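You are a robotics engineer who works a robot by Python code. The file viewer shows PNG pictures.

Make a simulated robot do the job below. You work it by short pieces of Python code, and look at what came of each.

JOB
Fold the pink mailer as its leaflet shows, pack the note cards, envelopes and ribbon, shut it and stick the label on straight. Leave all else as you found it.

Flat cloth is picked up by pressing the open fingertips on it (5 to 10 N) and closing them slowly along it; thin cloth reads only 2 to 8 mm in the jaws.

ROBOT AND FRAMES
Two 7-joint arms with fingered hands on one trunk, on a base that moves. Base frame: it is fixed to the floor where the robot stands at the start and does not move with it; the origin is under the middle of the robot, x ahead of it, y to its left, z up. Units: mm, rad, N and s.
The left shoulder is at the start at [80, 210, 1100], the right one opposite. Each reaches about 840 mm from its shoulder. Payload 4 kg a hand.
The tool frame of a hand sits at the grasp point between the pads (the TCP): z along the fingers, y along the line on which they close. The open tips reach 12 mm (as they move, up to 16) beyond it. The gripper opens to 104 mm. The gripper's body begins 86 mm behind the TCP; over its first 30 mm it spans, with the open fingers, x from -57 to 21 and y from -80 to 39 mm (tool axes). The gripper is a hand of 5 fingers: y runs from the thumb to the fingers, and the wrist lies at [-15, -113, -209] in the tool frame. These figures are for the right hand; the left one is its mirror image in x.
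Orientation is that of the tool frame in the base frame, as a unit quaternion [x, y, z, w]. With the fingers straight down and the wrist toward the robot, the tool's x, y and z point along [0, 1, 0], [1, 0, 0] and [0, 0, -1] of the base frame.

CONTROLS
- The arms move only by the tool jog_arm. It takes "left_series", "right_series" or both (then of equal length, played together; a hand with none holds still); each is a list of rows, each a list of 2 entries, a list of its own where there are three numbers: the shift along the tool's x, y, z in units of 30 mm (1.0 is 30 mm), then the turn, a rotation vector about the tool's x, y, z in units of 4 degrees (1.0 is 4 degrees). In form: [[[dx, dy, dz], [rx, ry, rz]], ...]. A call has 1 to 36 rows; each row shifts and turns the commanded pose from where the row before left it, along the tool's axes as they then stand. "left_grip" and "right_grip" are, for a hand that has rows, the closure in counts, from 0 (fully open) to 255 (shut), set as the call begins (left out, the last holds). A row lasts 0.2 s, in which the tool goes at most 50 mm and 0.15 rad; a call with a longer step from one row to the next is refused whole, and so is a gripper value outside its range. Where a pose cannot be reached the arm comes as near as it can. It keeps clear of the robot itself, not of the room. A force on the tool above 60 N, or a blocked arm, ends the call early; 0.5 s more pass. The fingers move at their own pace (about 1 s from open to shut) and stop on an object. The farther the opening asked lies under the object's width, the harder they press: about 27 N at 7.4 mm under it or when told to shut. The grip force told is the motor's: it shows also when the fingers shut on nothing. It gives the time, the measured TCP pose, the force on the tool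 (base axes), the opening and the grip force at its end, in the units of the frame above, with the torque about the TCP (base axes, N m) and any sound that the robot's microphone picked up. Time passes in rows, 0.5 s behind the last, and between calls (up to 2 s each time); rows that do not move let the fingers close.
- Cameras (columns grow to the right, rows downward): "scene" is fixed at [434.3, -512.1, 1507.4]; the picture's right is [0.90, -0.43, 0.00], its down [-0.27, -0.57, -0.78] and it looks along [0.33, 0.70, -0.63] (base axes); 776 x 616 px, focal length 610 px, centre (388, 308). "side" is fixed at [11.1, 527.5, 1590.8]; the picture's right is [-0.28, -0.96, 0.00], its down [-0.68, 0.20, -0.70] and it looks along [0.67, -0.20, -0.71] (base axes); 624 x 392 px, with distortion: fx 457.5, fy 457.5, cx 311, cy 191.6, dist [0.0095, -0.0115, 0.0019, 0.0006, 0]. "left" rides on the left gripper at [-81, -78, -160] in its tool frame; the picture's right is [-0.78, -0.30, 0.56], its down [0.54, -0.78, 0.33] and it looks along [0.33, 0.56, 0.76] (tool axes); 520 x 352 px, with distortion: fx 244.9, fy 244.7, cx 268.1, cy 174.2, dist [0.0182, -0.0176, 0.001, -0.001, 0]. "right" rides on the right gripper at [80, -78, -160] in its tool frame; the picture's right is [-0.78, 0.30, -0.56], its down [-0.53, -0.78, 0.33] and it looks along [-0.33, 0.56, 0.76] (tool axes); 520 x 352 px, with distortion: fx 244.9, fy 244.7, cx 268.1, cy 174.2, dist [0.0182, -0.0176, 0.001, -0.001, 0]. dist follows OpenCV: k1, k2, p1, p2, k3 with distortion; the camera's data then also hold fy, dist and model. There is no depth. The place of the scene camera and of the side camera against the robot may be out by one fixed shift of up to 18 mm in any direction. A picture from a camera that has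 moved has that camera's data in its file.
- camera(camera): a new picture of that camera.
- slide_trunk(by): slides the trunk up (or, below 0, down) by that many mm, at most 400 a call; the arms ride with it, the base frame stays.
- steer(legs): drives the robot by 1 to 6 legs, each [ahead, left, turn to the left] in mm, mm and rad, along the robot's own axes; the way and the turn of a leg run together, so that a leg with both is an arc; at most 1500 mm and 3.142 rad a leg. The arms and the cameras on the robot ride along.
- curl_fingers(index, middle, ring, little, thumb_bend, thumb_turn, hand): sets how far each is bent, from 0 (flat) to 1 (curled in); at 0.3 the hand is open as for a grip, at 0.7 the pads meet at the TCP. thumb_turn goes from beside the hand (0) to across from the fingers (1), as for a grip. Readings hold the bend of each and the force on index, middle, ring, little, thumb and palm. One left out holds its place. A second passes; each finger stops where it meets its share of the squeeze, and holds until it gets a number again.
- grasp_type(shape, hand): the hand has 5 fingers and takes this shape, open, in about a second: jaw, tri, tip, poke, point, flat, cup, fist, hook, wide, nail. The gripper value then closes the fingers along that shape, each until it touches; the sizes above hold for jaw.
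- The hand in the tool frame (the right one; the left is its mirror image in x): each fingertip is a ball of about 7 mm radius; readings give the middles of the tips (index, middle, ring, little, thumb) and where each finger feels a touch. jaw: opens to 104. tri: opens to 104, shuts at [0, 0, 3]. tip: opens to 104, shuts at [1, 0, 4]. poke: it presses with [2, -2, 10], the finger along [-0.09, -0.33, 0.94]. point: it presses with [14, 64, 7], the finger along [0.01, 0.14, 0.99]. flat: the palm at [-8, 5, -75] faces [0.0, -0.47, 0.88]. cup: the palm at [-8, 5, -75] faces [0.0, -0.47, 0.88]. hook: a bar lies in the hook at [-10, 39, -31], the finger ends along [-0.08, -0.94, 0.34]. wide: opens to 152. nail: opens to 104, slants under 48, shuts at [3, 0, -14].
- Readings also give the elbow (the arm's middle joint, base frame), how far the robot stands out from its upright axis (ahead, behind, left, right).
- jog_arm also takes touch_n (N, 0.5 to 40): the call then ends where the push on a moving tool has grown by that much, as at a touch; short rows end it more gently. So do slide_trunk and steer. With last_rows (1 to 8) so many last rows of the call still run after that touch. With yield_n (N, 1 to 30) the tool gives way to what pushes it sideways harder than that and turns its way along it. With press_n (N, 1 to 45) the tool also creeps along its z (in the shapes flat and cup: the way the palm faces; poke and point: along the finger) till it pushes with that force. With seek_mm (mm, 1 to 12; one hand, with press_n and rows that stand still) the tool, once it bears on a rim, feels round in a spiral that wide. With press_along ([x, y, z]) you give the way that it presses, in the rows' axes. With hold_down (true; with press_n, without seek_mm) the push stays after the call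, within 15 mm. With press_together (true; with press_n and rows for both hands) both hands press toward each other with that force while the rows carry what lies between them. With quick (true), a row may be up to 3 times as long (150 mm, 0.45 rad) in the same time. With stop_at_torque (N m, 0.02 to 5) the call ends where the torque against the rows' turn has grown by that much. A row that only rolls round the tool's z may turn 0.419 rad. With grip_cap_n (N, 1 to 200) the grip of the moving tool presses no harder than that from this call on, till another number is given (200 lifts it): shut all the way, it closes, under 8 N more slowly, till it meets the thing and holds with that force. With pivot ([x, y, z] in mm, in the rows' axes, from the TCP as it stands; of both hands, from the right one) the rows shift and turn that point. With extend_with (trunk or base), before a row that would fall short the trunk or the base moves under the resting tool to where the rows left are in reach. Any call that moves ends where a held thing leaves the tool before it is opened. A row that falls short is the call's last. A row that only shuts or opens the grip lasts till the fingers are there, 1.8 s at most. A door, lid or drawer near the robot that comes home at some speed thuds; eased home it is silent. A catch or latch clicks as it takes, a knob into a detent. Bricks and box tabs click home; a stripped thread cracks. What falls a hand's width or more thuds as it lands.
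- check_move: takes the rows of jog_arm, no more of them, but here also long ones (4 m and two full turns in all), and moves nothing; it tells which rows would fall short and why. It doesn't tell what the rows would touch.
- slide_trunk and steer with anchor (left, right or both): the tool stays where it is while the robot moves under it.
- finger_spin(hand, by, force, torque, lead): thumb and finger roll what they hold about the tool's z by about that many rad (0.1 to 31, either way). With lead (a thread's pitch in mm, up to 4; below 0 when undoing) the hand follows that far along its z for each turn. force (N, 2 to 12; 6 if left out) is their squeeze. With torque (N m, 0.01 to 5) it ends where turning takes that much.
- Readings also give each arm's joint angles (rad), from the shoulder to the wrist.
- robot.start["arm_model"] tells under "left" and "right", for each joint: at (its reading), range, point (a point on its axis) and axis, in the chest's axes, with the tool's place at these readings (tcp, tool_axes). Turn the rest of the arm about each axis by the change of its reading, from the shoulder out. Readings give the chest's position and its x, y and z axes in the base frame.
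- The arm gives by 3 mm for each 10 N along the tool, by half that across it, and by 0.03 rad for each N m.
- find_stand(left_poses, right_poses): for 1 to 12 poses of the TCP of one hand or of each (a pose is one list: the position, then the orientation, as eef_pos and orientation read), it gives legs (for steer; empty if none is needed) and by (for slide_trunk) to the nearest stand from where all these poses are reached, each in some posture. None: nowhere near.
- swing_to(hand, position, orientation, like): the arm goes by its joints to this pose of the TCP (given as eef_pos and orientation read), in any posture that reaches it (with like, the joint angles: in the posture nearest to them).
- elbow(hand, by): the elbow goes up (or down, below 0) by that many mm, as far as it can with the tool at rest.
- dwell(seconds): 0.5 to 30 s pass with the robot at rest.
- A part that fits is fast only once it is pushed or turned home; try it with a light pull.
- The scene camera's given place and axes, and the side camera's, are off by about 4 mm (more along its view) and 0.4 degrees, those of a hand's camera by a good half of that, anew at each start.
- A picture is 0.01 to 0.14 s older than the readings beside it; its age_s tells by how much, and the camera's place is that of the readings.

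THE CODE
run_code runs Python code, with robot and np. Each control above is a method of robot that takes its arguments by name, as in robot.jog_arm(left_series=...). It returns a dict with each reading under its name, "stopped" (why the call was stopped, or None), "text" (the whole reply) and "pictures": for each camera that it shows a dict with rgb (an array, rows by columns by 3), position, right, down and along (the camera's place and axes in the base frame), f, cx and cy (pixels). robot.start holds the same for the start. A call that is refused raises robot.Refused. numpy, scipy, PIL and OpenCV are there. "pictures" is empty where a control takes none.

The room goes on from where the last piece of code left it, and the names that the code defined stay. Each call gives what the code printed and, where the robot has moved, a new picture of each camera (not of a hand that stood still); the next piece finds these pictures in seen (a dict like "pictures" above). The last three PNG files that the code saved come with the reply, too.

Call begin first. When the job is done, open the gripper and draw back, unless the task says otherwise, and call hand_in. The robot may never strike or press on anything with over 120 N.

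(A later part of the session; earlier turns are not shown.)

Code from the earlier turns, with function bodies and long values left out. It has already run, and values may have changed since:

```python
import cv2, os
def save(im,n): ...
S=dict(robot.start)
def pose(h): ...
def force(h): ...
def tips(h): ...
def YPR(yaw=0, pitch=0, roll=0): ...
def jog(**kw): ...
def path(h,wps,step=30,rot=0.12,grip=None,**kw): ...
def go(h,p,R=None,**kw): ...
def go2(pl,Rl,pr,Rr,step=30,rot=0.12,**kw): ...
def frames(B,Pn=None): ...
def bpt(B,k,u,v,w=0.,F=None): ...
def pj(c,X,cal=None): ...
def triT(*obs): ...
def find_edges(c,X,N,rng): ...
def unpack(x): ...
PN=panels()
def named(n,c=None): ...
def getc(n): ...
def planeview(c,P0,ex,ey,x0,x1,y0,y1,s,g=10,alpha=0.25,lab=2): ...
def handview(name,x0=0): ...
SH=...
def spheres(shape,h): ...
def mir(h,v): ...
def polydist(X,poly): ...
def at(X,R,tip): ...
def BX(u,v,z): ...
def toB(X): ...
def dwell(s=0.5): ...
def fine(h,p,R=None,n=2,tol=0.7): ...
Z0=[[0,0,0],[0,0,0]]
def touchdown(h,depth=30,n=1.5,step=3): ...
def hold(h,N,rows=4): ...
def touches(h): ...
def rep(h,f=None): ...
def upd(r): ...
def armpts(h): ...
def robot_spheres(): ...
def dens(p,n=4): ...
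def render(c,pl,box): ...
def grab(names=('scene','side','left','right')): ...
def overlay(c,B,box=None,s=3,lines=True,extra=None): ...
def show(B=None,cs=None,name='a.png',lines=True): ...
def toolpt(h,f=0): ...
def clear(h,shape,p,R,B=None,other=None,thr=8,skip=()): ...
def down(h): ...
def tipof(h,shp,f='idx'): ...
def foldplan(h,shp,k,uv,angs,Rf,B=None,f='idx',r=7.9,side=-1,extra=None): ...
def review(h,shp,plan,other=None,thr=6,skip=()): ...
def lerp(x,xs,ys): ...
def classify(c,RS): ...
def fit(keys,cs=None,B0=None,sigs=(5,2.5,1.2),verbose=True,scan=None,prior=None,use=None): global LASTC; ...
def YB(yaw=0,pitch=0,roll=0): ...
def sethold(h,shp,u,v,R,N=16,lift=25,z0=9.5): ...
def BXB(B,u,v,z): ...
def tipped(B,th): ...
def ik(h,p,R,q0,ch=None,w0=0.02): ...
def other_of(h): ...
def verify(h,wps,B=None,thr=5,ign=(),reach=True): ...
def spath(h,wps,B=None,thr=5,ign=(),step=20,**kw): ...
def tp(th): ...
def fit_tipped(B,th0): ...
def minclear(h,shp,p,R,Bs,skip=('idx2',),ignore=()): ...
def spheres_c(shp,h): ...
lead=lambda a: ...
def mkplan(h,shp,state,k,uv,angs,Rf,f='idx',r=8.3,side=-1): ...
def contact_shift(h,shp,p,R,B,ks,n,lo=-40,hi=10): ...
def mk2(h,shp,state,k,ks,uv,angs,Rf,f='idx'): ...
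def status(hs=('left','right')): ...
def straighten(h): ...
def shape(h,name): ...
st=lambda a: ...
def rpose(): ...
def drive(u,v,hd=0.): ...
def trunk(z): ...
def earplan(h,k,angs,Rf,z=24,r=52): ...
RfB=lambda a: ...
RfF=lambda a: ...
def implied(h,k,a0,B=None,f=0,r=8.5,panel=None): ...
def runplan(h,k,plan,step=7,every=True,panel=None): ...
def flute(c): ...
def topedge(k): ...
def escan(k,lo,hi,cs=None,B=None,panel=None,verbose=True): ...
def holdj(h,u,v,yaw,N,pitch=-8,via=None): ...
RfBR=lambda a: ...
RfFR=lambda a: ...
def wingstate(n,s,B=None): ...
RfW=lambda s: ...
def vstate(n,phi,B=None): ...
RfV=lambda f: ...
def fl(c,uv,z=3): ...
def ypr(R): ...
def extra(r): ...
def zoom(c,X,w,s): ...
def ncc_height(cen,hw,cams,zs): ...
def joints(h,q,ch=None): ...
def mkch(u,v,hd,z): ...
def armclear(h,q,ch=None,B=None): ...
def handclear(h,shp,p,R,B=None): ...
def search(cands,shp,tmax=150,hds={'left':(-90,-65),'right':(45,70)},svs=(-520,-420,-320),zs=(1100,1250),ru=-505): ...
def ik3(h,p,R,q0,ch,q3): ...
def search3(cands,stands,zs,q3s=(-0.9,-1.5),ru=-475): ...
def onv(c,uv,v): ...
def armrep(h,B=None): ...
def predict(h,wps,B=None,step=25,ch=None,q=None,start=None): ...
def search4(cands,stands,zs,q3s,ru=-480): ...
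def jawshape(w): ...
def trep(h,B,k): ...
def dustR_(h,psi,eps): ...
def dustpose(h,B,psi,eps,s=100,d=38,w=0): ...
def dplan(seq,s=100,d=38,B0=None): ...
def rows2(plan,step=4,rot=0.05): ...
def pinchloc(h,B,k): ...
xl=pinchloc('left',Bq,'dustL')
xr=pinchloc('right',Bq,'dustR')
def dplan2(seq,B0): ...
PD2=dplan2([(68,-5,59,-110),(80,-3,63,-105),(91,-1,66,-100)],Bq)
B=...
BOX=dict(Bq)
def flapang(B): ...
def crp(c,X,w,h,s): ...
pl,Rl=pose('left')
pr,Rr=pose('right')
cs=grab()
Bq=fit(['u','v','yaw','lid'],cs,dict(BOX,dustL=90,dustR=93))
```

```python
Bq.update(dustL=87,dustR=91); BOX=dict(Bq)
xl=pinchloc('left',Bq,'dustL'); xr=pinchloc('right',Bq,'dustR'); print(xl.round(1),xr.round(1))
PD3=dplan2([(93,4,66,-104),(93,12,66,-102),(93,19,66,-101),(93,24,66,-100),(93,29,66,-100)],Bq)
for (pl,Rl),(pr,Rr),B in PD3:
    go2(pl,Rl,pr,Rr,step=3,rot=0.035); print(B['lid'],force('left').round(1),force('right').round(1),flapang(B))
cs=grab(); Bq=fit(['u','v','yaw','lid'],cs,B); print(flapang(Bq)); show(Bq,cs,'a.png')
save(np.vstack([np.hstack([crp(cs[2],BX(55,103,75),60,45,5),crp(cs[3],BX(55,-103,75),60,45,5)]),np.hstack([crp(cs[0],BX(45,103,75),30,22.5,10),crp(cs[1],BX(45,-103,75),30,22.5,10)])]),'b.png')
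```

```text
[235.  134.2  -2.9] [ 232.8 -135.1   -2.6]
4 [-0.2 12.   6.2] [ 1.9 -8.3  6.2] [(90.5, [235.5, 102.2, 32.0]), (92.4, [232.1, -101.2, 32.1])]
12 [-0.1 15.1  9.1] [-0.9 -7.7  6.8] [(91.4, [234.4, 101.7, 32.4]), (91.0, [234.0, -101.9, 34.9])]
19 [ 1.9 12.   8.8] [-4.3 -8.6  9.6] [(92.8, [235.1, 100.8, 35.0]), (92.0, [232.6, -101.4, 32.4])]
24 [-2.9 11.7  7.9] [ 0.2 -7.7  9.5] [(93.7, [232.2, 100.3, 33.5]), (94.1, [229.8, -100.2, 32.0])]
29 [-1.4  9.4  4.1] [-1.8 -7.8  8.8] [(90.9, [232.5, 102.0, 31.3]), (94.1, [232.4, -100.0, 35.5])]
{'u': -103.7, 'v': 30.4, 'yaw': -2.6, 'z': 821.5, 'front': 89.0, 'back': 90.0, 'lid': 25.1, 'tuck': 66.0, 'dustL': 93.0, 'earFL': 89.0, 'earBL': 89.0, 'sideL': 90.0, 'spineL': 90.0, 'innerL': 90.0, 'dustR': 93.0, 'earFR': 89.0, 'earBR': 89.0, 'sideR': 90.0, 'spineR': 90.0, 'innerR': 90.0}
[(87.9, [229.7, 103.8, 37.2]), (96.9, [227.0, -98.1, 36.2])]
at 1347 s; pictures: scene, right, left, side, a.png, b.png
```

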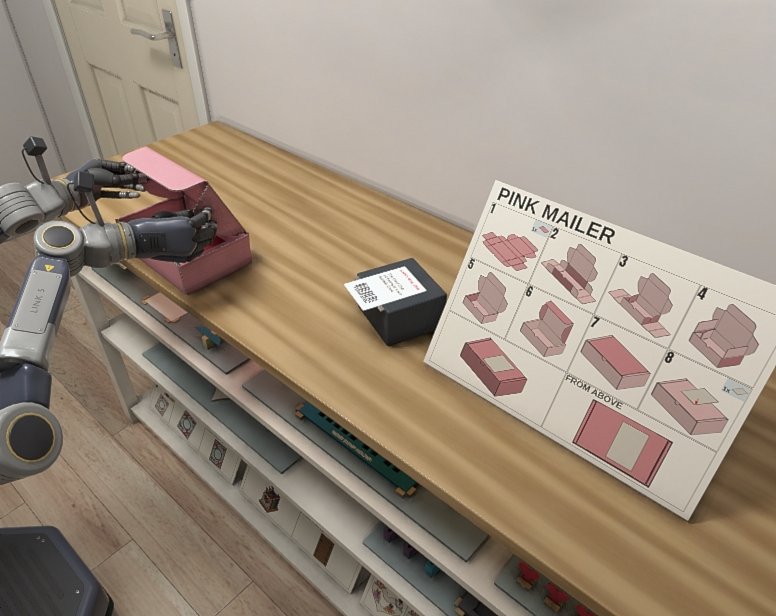

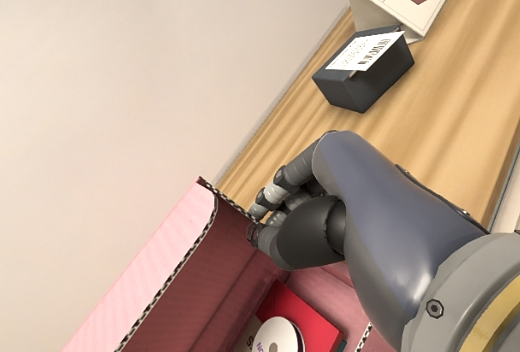

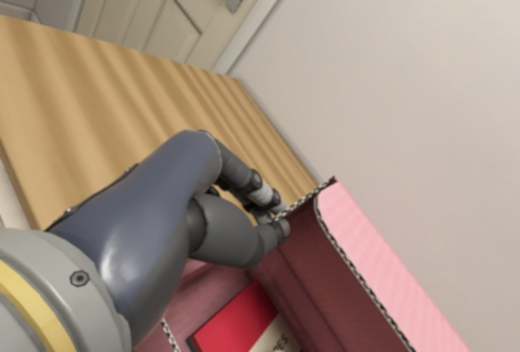

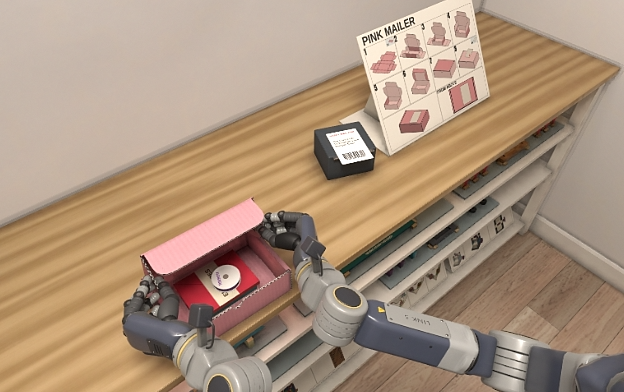

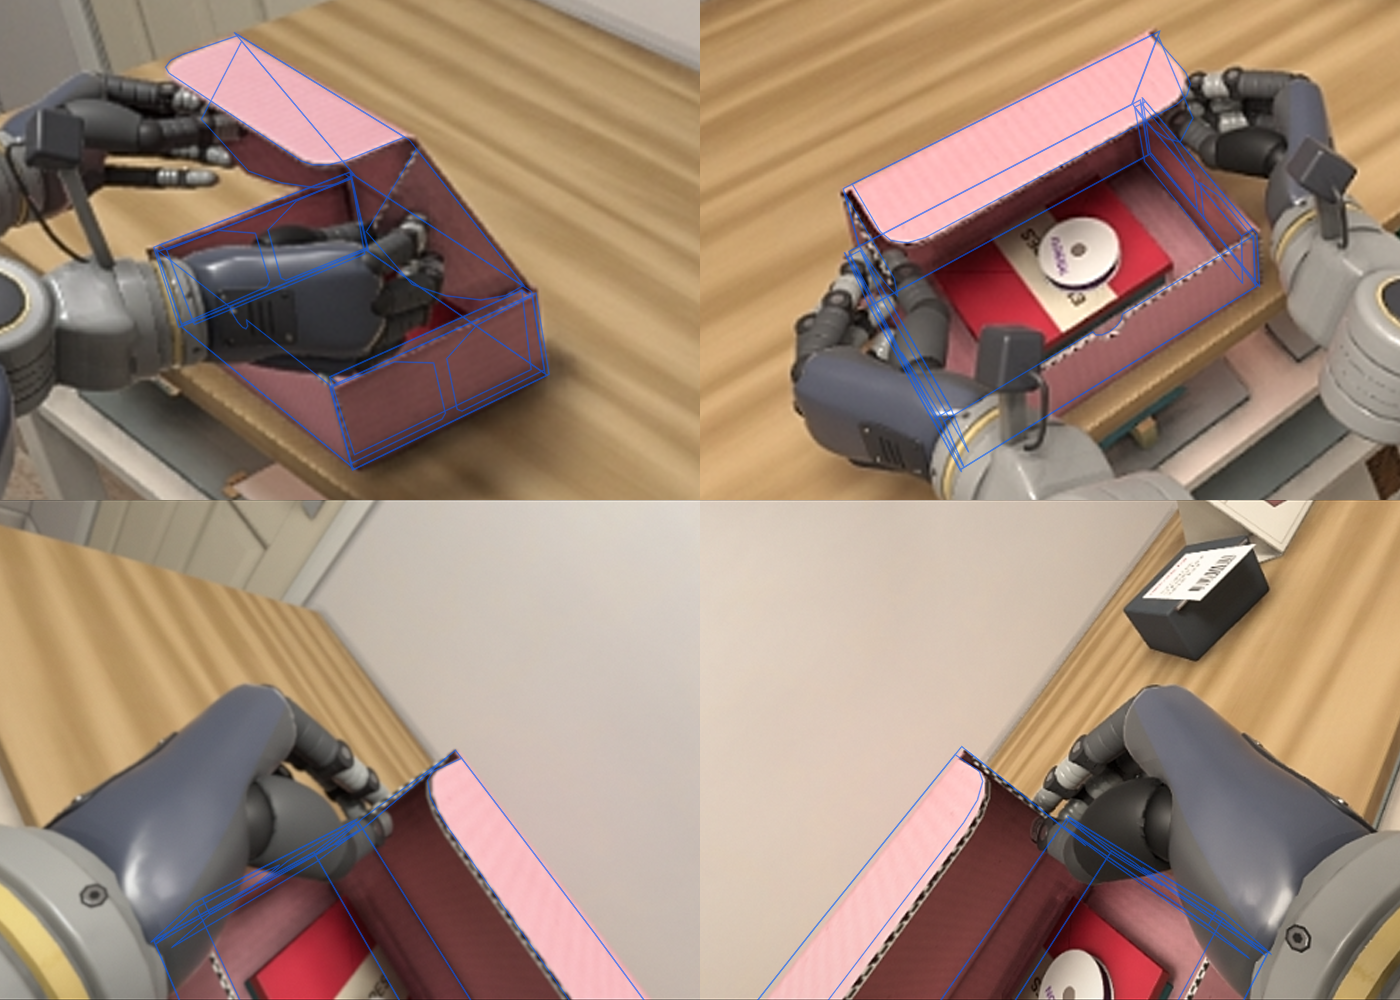

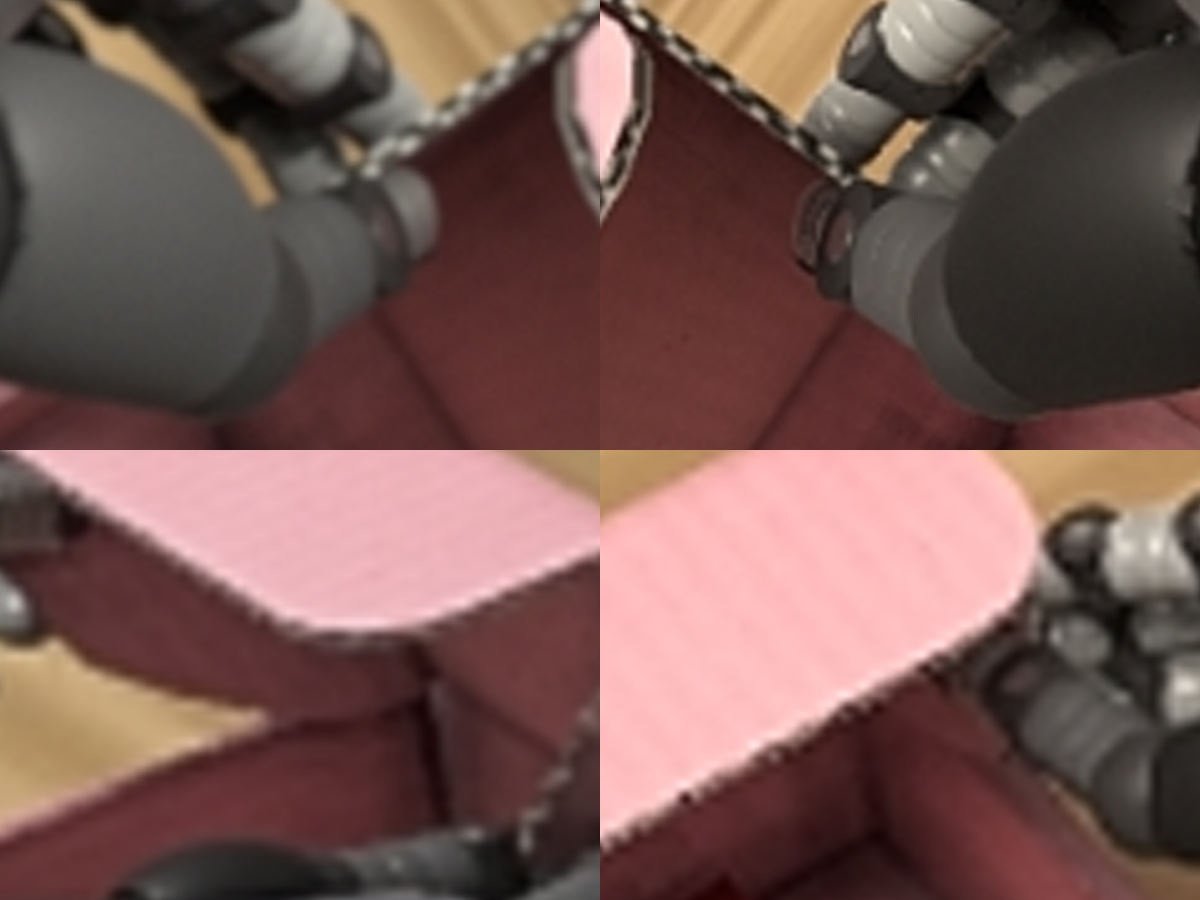

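```python
Bq.update(dustL=89,dustR=95.5); BOX=dict(Bq)
jog(left_series=[Z0]*3,right_series=[Z0]*3,left_grip=255,right_grip=255,grip_cap_n=13); print(S['left_finger forces'],S['right_finger forces'],force('left').round(1),force('right').round(1))
xl=pinchloc('left',Bq,'dustL'); xr=pinchloc('right',Bq,'dustR'); print(xl.round(1),xr.round(1))
Rl=pose('left')[1]; Rr=pose('right')[1]
for lam in(30,35,40):
    B=dict(Bq,lid=lam,dustL=92,dustR=93); pl=at(bpt(B,'dustL',*xl),Rl,[0,1,2.5]); pr=at(bpt(B,'dustR',*xr),Rr,[0,1,2.5])
    print(lam,clear('left','jaw3',pl,Rl,B,None,thr=8),clear('right','jaw3',pr,Rr,B,None,thr=8))
    go2(pl,Rl,pr,Rr,step=2.5); print(force('left').round(1),force('right').round(1),flapang(B),S['left_finger forces'],S['right_finger forces'])
cs=grab(); Bq=fit(['u','v','yaw','lid'],cs,B); print(flapang(Bq)); show(Bq,cs,'a.png')
save(np.hstack([crp(cs[0],BX(30,103,75),30,22.5,10),crp(cs[0],BX(30,-103,75),30,22.5,10)]),'b.png')
```

```text
[15.2, 5.9, 0.5, 0.0, 15.7, 0.1] [12.3, 7.8, 0.1, 0.0, 13.2, 0.0] [-1.7  8.6  3. ] [-1.4 -5.9  3.7]
[227.6 140.9  -0.6] [ 224.2 -138.2   -1.5]
30 {'dustL': ('idx2', -1.7)} {'dustR': ('thb2', -1.4)}
[-1.7  8.3  4.5] [-1.2 -5.7  3.7] [(92.6, [226.1, 100.7, 40.2]), (96.2, [222.5, -98.5, 36.9])] [16.5, 4.8, 0.1, 0.1, 14.9, 0.1] [11.5, 6.3, 0.0, 0.0, 12.9, 0.0]
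35 {'dustL': ('idx2', -1.7)} {'dustR': ('thb2', -1.4)}
[-1.3  6.8  3.4] [-0.5 -5.   3.5] [(97.0, [226.2, 97.7, 39.1]), (91.7, [223.2, -101.4, 37.3])] [14.4, 4.6, 0.0, 0.0, 15.2, 0.0] [10.1, 6.4, 0.0, 0.0, 13.3, 0.1]
40 {'dustL': ('idx2', -1.7), 'earFL': ('lit2', 7.5), 'sideL': ('lit2', 3.2), 'spineL': ('lit2', 3.2)} {'dustR': ('thb2', -1.4), 'earFR': ('lit2', 7.6), 'sideR': ('lit2', 3.4), 'spineR': ('lit2', 3.4)}
[ 1.4  6.8 -1.1] [-1.9 -4.4  4.5] [(95.9, [226.4, 98.3, 39.9]), (94.1, [224.2, -99.8, 37.6])] [14.1, 4.1, 0.1, 0.9, 13.4, 0.0] [9.6, 6.0, 0.0, 0.0, 13.7, 0.0]
{'u': -103.0, 'v': 29.4, 'yaw': -2.6, 'z': 821.5, 'front': 89.0, 'back': 90.0, 'lid': 38.9, 'tuck': 66.0, 'dustL': 92.0, 'earFL': 89.0, 'earBL': 89.0, 'sideL': 90.0, 'spineL': 90.0, 'innerL': 90.0, 'dustR': 93.0, 'earFR': 89.0, 'earBR': 89.0, 'sideR': 90.0, 'spineR': 90.0, 'innerR': 90.0}
[(94.4, [226.1, 99.3, 42.2]), (95.2, [223.9, -98.8, 39.9])]
at 1352 s; pictures: scene, right, left, side, a.png, b.png
```

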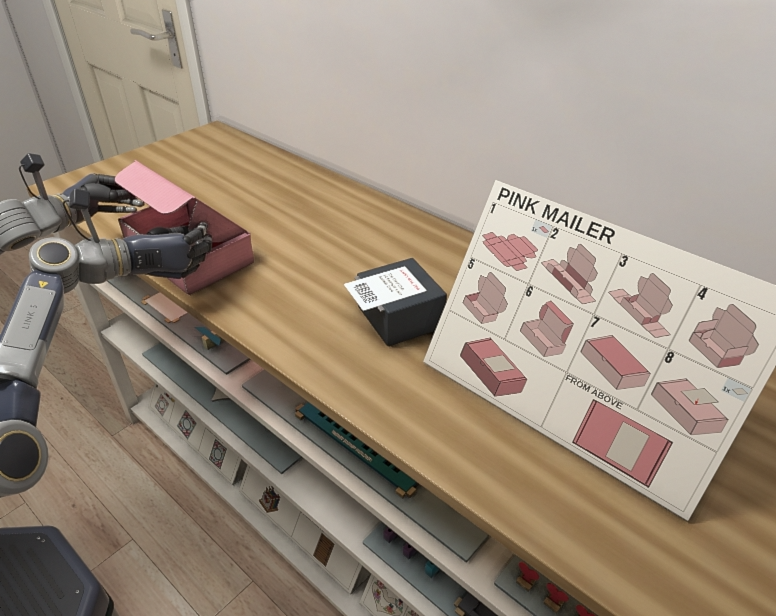

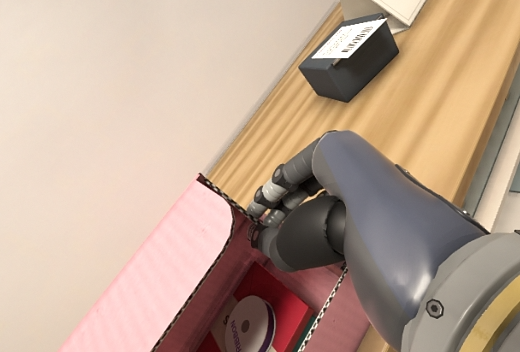

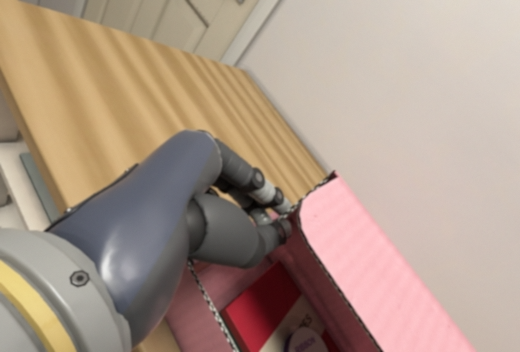

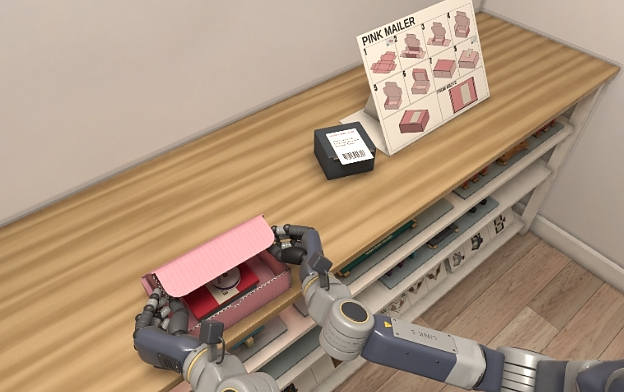

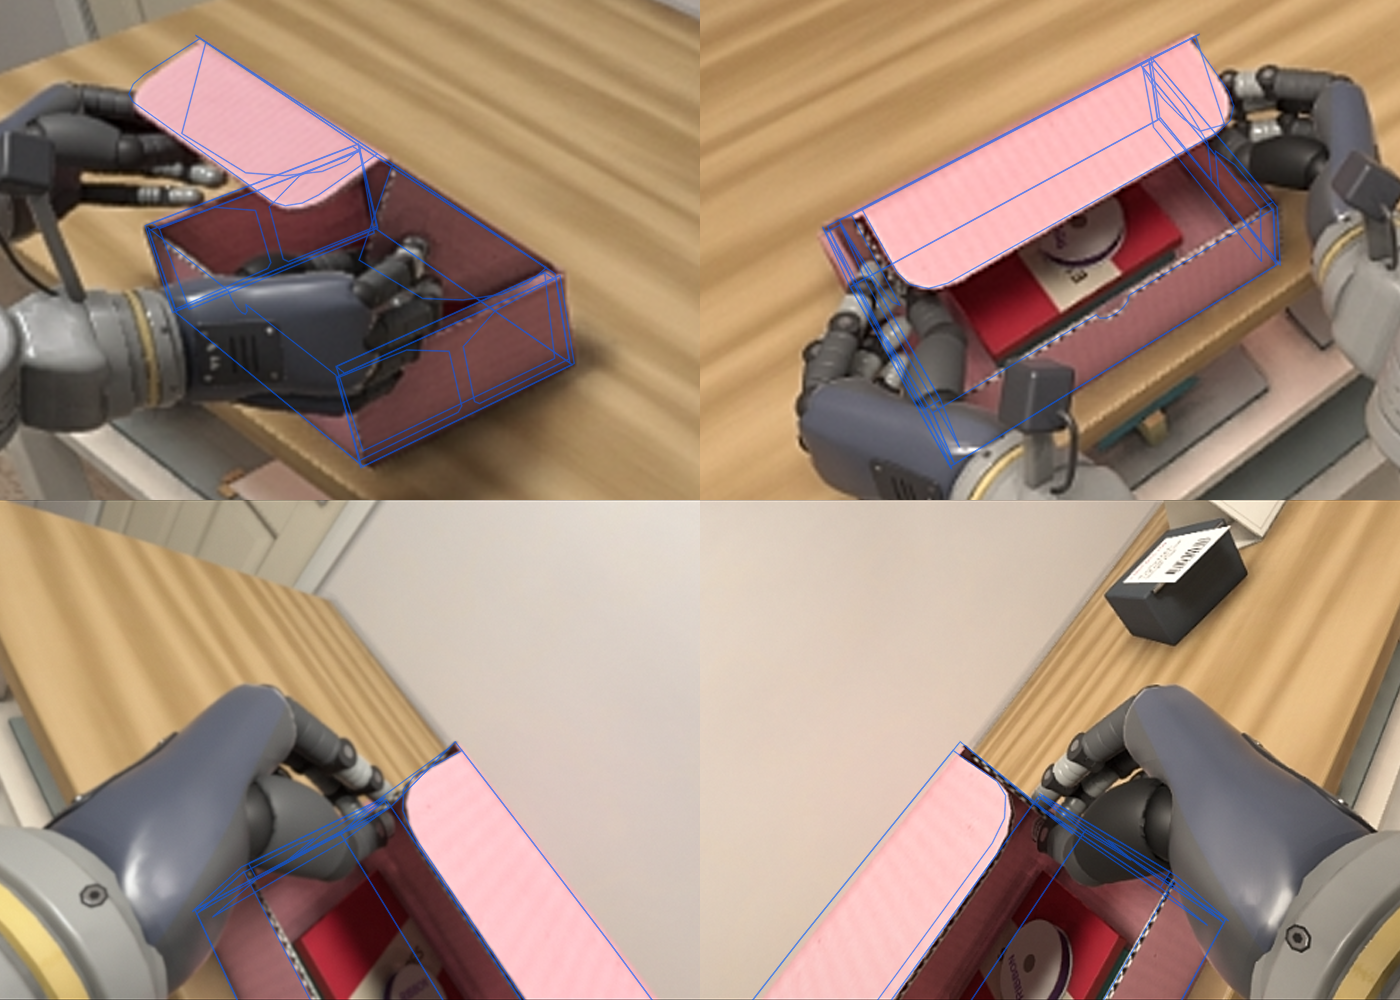

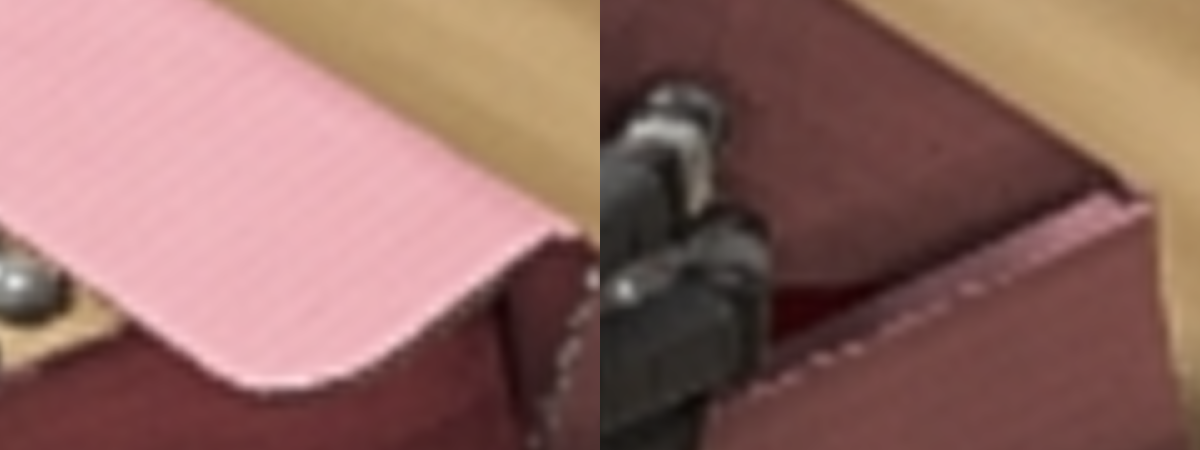

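```python
import inspect
status()
for h in ('left','right'):
    try: rep(h)
    except Exception as e: print(e)
cs=grab(['scene','side','left','right'])
print(type(cs))
print(BOX); print(Bq)
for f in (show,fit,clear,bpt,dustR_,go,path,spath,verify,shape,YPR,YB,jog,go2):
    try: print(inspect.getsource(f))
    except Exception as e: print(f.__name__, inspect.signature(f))
```

```text
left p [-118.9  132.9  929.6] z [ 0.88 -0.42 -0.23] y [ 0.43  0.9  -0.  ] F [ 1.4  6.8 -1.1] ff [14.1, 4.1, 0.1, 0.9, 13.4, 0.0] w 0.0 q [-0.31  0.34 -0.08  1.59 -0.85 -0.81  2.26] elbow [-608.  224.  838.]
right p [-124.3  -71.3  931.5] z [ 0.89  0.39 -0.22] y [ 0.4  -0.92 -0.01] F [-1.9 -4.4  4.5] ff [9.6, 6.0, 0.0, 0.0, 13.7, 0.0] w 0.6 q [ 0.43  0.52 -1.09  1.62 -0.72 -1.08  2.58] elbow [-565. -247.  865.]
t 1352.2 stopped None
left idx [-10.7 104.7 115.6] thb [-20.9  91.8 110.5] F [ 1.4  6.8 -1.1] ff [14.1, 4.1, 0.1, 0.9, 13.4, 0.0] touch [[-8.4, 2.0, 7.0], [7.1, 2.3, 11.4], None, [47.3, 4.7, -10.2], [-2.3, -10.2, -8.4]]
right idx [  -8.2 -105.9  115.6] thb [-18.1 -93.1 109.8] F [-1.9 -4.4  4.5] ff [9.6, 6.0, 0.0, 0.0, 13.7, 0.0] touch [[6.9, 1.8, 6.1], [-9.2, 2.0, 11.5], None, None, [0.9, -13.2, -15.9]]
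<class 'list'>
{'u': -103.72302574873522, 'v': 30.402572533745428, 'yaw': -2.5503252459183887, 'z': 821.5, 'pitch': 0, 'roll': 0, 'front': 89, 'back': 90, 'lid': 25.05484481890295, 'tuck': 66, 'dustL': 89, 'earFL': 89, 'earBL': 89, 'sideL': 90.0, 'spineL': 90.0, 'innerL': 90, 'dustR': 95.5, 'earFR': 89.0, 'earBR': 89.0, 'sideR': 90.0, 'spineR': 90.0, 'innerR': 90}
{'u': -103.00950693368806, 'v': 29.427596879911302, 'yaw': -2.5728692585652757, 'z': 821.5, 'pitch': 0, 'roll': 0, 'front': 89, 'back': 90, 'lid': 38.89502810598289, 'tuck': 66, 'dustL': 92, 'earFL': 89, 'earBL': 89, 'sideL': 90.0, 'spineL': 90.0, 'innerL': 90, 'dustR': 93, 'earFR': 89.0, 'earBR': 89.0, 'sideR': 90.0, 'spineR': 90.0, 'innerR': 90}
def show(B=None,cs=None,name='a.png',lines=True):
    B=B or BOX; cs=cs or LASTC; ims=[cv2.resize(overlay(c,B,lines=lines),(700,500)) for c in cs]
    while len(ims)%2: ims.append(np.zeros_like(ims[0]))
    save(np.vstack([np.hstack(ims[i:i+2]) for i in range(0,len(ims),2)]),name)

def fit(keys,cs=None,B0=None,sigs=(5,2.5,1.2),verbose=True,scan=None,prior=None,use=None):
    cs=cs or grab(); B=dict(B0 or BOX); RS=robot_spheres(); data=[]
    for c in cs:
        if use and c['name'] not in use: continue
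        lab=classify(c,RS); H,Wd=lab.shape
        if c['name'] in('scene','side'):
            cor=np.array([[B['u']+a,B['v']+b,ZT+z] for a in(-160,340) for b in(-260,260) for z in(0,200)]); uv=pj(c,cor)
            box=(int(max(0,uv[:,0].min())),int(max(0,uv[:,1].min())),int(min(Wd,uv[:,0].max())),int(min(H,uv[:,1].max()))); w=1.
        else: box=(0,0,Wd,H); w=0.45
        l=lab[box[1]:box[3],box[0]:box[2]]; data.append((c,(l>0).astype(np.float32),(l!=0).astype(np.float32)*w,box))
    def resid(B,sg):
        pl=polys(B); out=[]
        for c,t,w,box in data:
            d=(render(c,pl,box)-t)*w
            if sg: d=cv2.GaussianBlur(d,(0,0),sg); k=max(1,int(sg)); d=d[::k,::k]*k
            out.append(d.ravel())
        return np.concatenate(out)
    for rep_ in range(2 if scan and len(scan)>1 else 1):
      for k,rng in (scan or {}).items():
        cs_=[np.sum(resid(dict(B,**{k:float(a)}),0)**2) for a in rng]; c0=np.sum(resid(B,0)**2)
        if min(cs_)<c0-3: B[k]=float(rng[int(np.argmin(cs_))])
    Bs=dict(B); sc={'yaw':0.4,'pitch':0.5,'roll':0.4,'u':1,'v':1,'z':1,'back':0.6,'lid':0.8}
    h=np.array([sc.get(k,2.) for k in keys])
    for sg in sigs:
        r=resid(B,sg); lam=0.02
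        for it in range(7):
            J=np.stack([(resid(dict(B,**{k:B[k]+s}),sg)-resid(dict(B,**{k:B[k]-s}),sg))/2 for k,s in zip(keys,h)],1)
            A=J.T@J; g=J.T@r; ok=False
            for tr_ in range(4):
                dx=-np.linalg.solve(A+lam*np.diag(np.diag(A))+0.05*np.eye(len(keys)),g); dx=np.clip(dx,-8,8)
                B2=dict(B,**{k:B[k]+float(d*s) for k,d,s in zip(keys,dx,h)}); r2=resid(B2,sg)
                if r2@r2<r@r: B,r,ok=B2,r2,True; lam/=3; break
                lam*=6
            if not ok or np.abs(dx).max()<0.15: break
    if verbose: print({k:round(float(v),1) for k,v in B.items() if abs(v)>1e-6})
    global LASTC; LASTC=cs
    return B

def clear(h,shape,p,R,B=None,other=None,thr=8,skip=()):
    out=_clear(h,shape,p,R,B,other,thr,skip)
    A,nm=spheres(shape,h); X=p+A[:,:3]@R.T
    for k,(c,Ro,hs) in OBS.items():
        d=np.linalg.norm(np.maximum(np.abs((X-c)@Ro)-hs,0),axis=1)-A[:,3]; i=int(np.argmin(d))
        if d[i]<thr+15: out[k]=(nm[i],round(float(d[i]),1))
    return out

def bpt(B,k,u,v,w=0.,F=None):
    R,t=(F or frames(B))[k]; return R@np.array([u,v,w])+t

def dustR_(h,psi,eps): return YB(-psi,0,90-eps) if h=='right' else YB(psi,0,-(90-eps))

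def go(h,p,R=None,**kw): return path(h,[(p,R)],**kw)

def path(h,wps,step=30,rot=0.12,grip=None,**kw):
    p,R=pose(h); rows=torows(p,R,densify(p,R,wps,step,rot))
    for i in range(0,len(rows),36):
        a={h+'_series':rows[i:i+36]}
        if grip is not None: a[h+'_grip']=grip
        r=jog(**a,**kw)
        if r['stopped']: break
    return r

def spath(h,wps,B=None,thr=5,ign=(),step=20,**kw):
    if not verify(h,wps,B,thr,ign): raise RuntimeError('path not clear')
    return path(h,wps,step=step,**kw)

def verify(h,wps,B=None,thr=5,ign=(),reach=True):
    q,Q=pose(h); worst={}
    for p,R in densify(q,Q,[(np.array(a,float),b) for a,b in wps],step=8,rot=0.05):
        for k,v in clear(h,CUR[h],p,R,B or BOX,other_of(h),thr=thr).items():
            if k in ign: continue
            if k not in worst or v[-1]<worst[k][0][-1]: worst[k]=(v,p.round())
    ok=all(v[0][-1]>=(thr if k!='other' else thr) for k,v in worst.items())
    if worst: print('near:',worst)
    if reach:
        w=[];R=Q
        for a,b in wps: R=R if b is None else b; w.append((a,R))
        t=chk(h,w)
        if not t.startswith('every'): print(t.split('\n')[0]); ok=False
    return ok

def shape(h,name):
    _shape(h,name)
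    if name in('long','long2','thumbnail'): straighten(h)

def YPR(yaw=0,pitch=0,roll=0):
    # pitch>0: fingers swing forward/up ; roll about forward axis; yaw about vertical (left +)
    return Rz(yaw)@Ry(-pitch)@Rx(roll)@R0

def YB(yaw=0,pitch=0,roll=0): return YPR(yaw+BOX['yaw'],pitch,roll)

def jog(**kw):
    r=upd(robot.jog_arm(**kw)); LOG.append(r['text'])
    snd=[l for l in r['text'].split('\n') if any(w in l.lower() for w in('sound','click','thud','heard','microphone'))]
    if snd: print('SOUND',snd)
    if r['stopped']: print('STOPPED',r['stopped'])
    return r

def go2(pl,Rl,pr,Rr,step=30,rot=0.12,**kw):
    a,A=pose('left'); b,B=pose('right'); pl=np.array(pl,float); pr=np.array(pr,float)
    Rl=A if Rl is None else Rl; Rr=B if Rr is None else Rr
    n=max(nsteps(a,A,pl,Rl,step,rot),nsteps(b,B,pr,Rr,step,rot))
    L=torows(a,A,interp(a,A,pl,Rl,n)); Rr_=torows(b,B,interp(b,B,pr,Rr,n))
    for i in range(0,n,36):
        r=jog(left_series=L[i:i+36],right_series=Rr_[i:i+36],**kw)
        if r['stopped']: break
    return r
at 1352 s; pictures: none, as the robot has not moved
```

```python
BOX.update(Bq)
show(BOX,cs,'a.png')
ims=[cv2.resize(c['rgb'],(700,500)) for c in cs]
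save(np.vstack([np.hstack(ims[:2]),np.hstack(ims[2:])]),'b.png')
print(PN)
print(SH.keys())
```

```text
{'base': (None, None, None, [(-71.7, -112.0), (71.7, -112.0), (71.7, 112.0), (-71.7, 112.0)]), 'front': ('base', (-71.7, 0), (0, 1), [(-71.7, -109.5), (-71.7, 109.5), (-134.2, 109.5), (np.float64(-134.2), np.float64(10.5)), (np.float64(-128.95), np.float64(9.093266739736606)), (np.float64(-125.10673326026338), np.float64(5.250000000000001)), (np.float64(-123.69999999999999), np.float64(6.429395695523604e-16)), (np.float64(-125.10673326026338), np.float64(-5.249999999999997)), (np.float64(-128.95), np.float64(-9.093266739736604)), (np.float64(-134.2), np.float64(-10.5)), (-134.2, -109.5)]), 'back': ('base', (71.7, 0), (0, -1), [(71.7, -109.5), (135.4, -109.5), (135.4, 109.5), (71.7, 109.5)]), 'lid': ('back', (135.4, 0), (0, -1), [(135.4, -102.5), (273.9, -102.5), (273.9, 102.5), (135.4, 102.5)]), 'tuck': ('lid', (273.9, 0), (0, -1), [(273.9, -97.3), (np.float64(312.4), np.float64(-97.3)), (np.float64(321.4), np.float64(-94.8884572681199)), (np.float64(327.9884572681199), np.float64(-88.3)), (np.float64(330.4), np.float64(-79.3)), (np.float64(330.4), np.float64(79.3)), (np.float64(327.9884572681199), np.float64(88.3)), (np.float64(321.4), np.float64(94.8884572681199)), (np.float64(312.4), np.float64(97.3)), (273.9, 97.3)]), 'dustL': ('lid', (0, 102.5), (1, 0), [(137.4, 102.5), (141.4, 115.5), (152.4, 129.5), (173.4, 144.5), (197.4, 155.8), (247.4, 155.8), (266.4, 102.5)]), 'earFL': ('front', (0, 109.5), (1, 0), [(-74.7, 109.5), (-74.7, 174.0), (-77.7, 177.0), (-116.7, 177.0), (-129.7, 152.5), (-132.2, 109.5)]), 'earBL': ('back', (0, 109.5), (1, 0), [(74.7, 109.5), (74.7, 174.0), (77.7, 177.0), (116.7, 177.0), (129.7, 152.5), (132.2, 109.5)]), 'sideL': ('base', (0, 112.0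), (1, 0), [(-73.2, 112.0), (73.2, 112.0), (73.2, 175.0), (-73.2, 175.0)]), 'spineL': ('sideL', (0, 175.0), (1, 0), [(-68.7, 175.0), (68.7, 175.0), (68.7, 184.0), (-68.7, 184.0)]), 'innerL': ('spineL', (0, 184.0), (1, 0), [(-68.7, 184.0), (68.7, 184.0), (65.7, 244.0), (-65.7, 244.0)]), 'dustR': ('lid', (0, -102.5), (-1, 0), [(137.4, -102.5), (141.4, -115.5), (152.4, -129.5), (173.4, -144.5), (197.4, -155.8), (247.4, -155.8), (266.4, -102.5)]), 'earFR': ('front', (0, -109.5), (-1, 0), [(-74.7, -109.5), (-74.7, -174.0), (-77.7, -177.0), (-116.7, -177.0), (-129.7, -152.5), (-132.2, -109.5)]), 'earBR': ('back', (0, -109.5), (-1, 0), [(74.7, -109.5), (74.7, -174.0), (77.7, -177.0), (116.7, -177.0), (129.7, -152.5), (132.2, -109.5)]), 'sideR': ('base', (0, -112.0), (-1, 0), [(-73.2, -112.0), (73.2, -112.0), (73.2, -175.0), (-73.2, -175.0)]), 'spineR': ('sideR', (0, -175.0), (-1, 0), [(-68.7, -175.0), (68.7, -175.0), (68.7, -184.0), (-68.7, -184.0)]), 'innerR': ('spineR', (0, -184.0), (-1, 0), [(-68.7, -184.0), (68.7, -184.0), (65.7, -244.0), (-65.7, -244.0)])}
dict_keys(['long', 'long2', 'point', 'poke', 'thumbnail', 'nail', 'tip', 'jaw', 'jawt', 'tip72', 'wide', 'jaw3', 'jaw12', 'jaw30', 'jaw50'])
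at 1352 s; pictures: a.png, b.png
```

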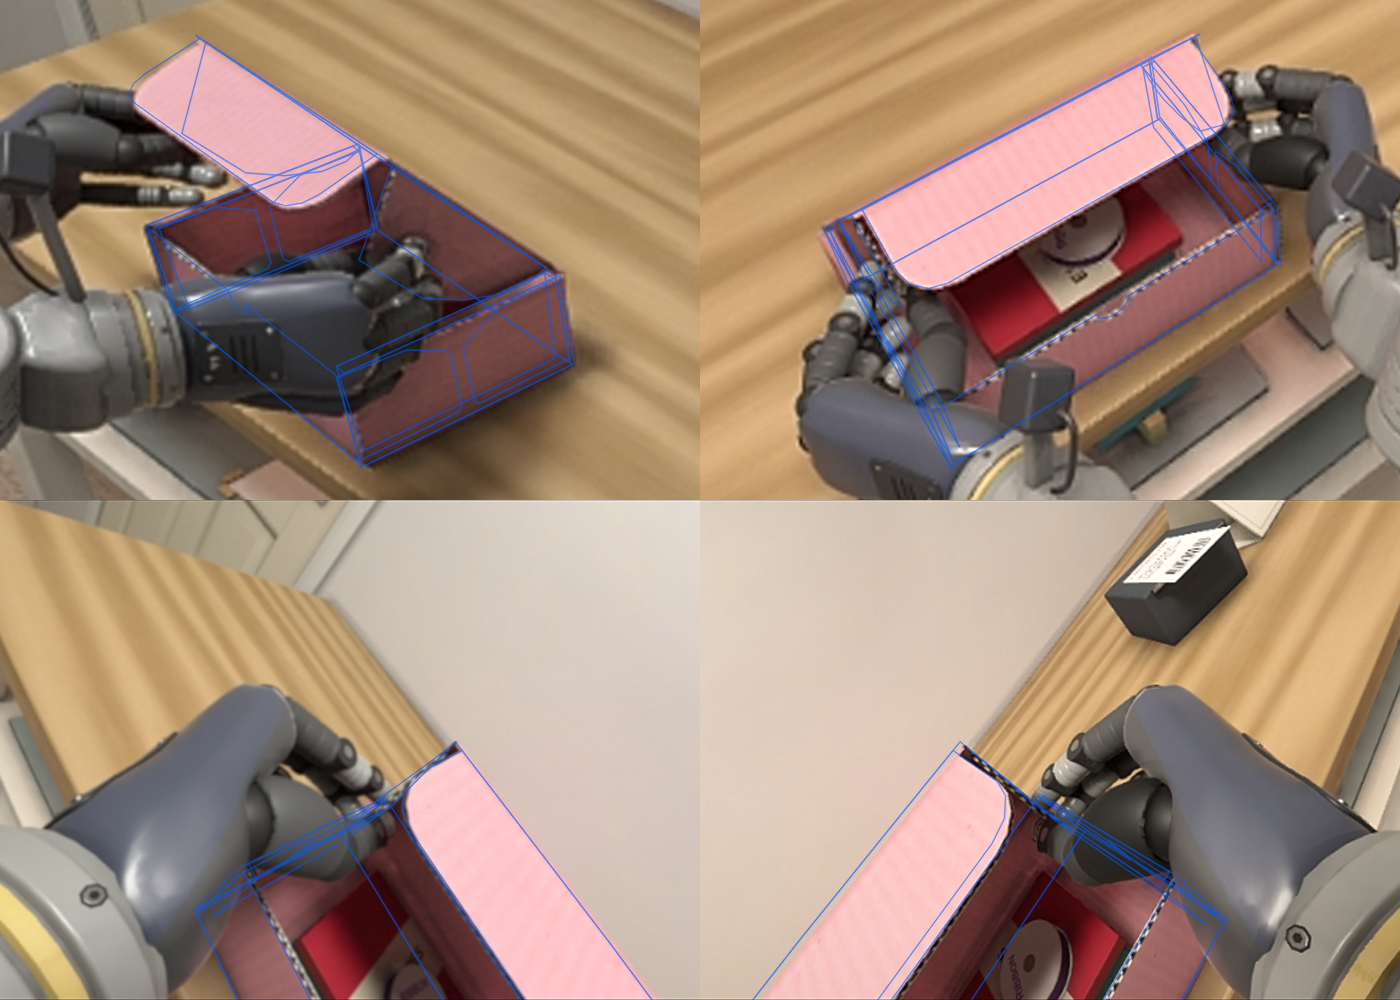

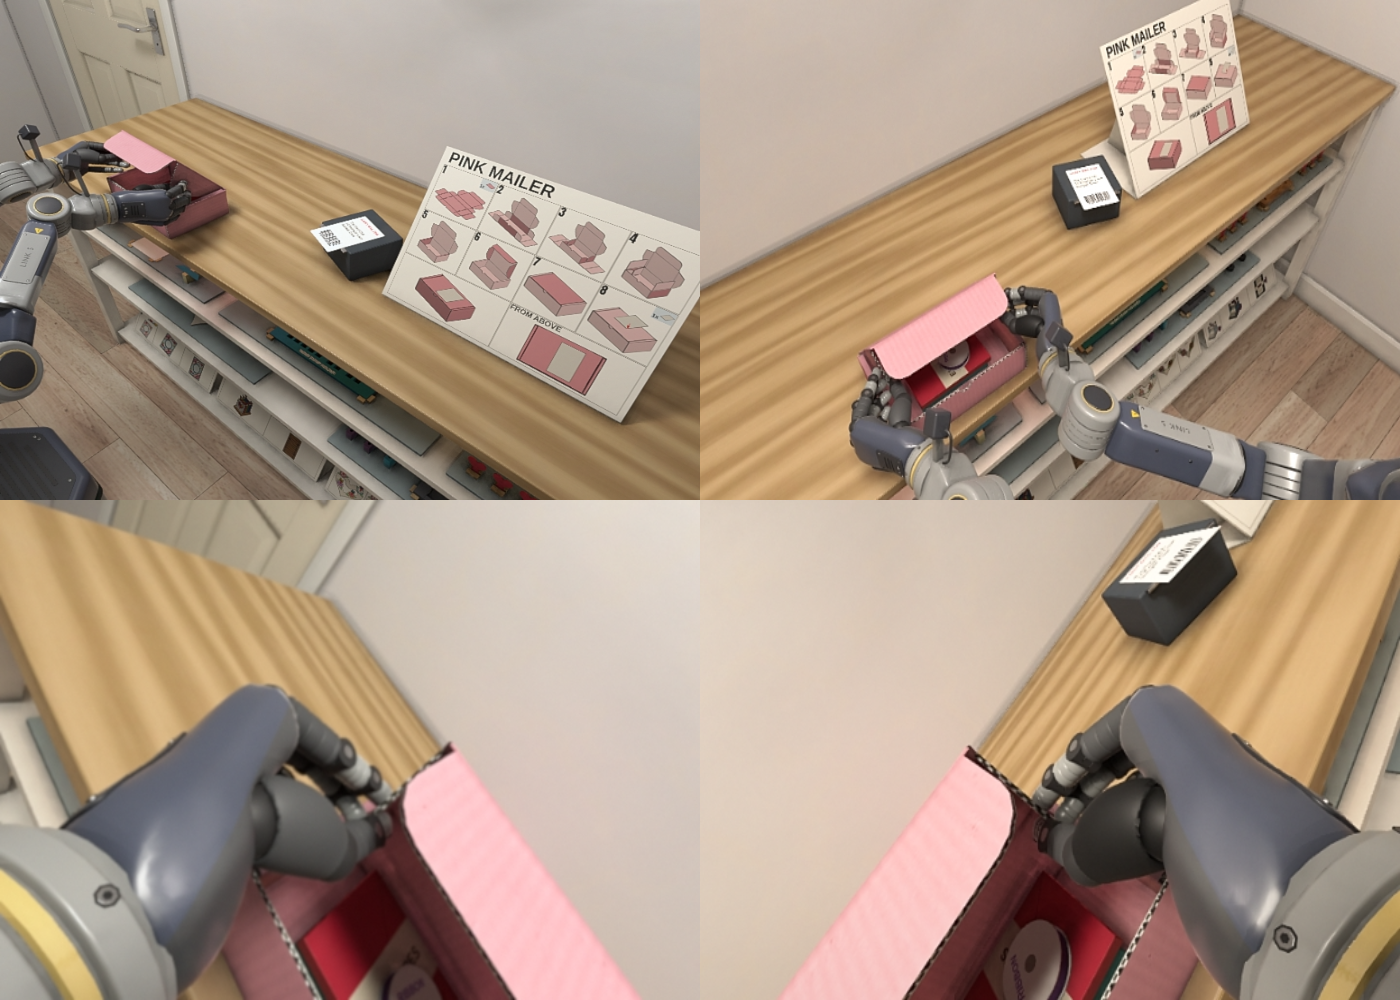

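```python
for i in range(3):
    a,A=pose('left'); b,B_=pose('right')
    go2(a+[0,1.2,0],None,b+[0,-1.2,0],None,step=3)
    rep('left'); rep('right')
    if force('left')[1]<2 and force('right')[1]>-2: break
print(SH['jaw3'],SH['jaw30'],SH['jaw50'])
p,R=pose('right')
for d in (0,10,20,40,60,80):
    q=p-R[:,2]*d
    print(d,toB(q).round(),clear('right','jaw30',q,R,BOX,other_of('right'),thr=8))
```

```text
left idx [-12.7 104.8 115.7] thb [-21.5  92.2 111.2] F [-0.2  5.7  0.4] ff [12.5, 3.6, 0.1, 0.5, 12.6, 0.1] touch [[-10.2, 1.8, 7.8], [7.5, 1.4, 10.6], None, [47.4, 3.0, -11.0], [-1.8, -8.0, -5.8]]
right idx [  -8.7 -104.8  115.6] thb [-18.7 -92.  109.9] F [-2.2 -5.   3.7] ff [8.6, 6.6, 0.1, 0.0, 13.8, 0.0] touch [[7.2, 2.0, 6.0], [-8.7, 2.1, 10.5], None, None, [-1.2, -8.5, -4.0]]
left idx [-13.5 106.4 116.4] thb [-22.1  93.4 111.1] F [-0.2  5.3  1.8] ff [12.2, 4.0, 0.0, 0.0, 14.0, 0.1] touch [[-7.4, 0.7, 5.8], [7.1, 0.4, 9.9], None, None, [-1.5, -10.4, -6.2]]
right idx [  -9.1 -105.3  115.6] thb [-19.  -93.3 111.1] F [-1.3 -4.5  1.8] ff [8.6, 5.8, 0.0, 0.0, 13.6, 0.0] touch [[6.7, 2.2, 5.9], [-9.1, 1.9, 10.2], None, None, [0.1, -8.2, -3.8]]
left idx [-14.2 105.6 116.4] thb [-21.7  93.5 111.1] F [-0.2  4.2  1.6] ff [11.7, 4.0, 0.0, 0.0, 14.0, 0.1] touch [[-5.9, 0.4, 6.1], [6.7, -0.1, 10.4], None, None, [-1.8, -9.3, -4.4]]
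right idx [  -9.3 -106.5  113.8] thb [-19.1 -94.6 110.2] F [-0.9 -3.1  1.9] ff [7.8, 5.7, 0.1, 0.3, 13.3, 0.0] touch [[6.5, 2.1, 5.7], [-9.3, 0.8, 9.7], None, None, [-0.4, -8.3, -3.8]]
{'idx': [[10, 28, -79], [8, np.float64(25.865384615384617), np.float64(-33.25961538461539)], [7, np.float64(17.269230769230766), np.float64(-9.14423076923077)], [6, 8.5, 4]], 'mid': [[-11, 33, -79], [-11, np.float64(40.80769230769231), np.float64(-30.346153846153847)], [-11, np.float64(21.384615384615387), np.float64(-7.144230769230769)], [-11, 8.5, 4]], 'ring': [[-30, 28, -80], [-29, np.float64(31.778846153846153), np.float64(-33.28846153846154)], [-28, np.float64(19.269230769230766), np.float64(-11.14423076923077)], [-27, 9.5, 0]], 'lit': [[-47, 20, -82], [-46, np.float64(22.51923076923077), np.float64(-43.17307692307692)], [-44, np.float64(17.980769230769234), np.float64(-23.201923076923077)], [-43, 10.5, np.float64(-12.201923076923077)]], 'thb': [[0, -27, -90], [0, np.float64(-32.23076923076923), np.float64(-48.05769230769231)], [0, np.float64(-20.865384615384617), np.float64(-15.028846153846153)], [0, -9.5, 2]]} {'idx': [[10, 28, -79], [8, np.float64(33.65384615384615), np.float64(-35.59615384615385)], [7, np.float64(28.69230769230769), np.float64(-10.442307692307692)], [6, 22.0, 4]], 'mid': [[-11, 33, -79], [-11, np.float64(48.07692307692308), np.float64(-33.46153846153846)], [-11, np.float64(33.84615384615385), np.float64(-8.442307692307692)], [-11, 22.0, 4]], 'ring': [[-30, 28, -80], [-29, np.float64(38.78846153846153), np.float64(-35.88461538461539)], [-28, np.float64(30.69230769230769), np.float64(-12.442307692307692)], [-27, 23.0, 0]], 'lit': [[-47, 20, -82], [-46, np.float64(27.192307692307693), np.float64(-44.73076923076923)], [-44, np.float64(26.807692307692307), np.float64(-25.01923076923077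)], [-43, 24.0, np.float64(-14.01923076923077)]], 'thb': [[0, -27, -90], [0, np.float64(-34.30769230769231), np.float64(-48.57692307692308)], [0, np.float64(-28.653846153846153), np.float64(-15.288461538461538)], [0, -23.0, 2]]} {'idx': [[10, 28, -79], [8, np.float64(39.42307692307692), np.float64(-37.32692307692308)], [7, np.float64(37.15384615384615), np.float64(-11.403846153846153)], [6, 32.0, 4]], 'mid': [[-11, 33, -79], [-11, np.float64(53.46153846153846), np.float64(-35.76923076923077)], [-11, np.float64(43.07692307692307), np.float64(-9.403846153846153)], [-11, 32.0, 4]], 'ring': [[-30, 28, -80], [-29, np.float64(43.980769230769226), np.float64(-37.80769230769231)], [-28, np.float64(39.15384615384615), np.float64(-13.403846153846153)], [-27, 33.0, 0]], 'lit': [[-47, 20, -82], [-46, np.float64(30.653846153846153), np.float64(-45.88461538461539)], [-44, np.float64(33.34615384615384), np.float64(-26.365384615384613)], [-43, 34.0, np.float64(-15.365384615384615)]], 'thb': [[0, -27, -90], [0, np.float64(-35.84615384615385), np.float64(-48.96153846153846)], [0, np.float64(-34.42307692307692), np.float64(-15.48076923076923)], [0, -33.0, 2]]}
0 [ -17. -103.  110.] {'dustR': ('thb1', 6.9)}
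10 [ -26. -108.  112.] {'dustR': ('thb2', 4.1)}
20 [ -34. -112.  115.] {'dustR': ('thb2', 1.5)}
40 [ -52. -121.  119.] {}
60 [ -69. -129.  124.] {}
80 [ -87. -138.  128.] {}
at 1354 s; pictures: scene, side
```

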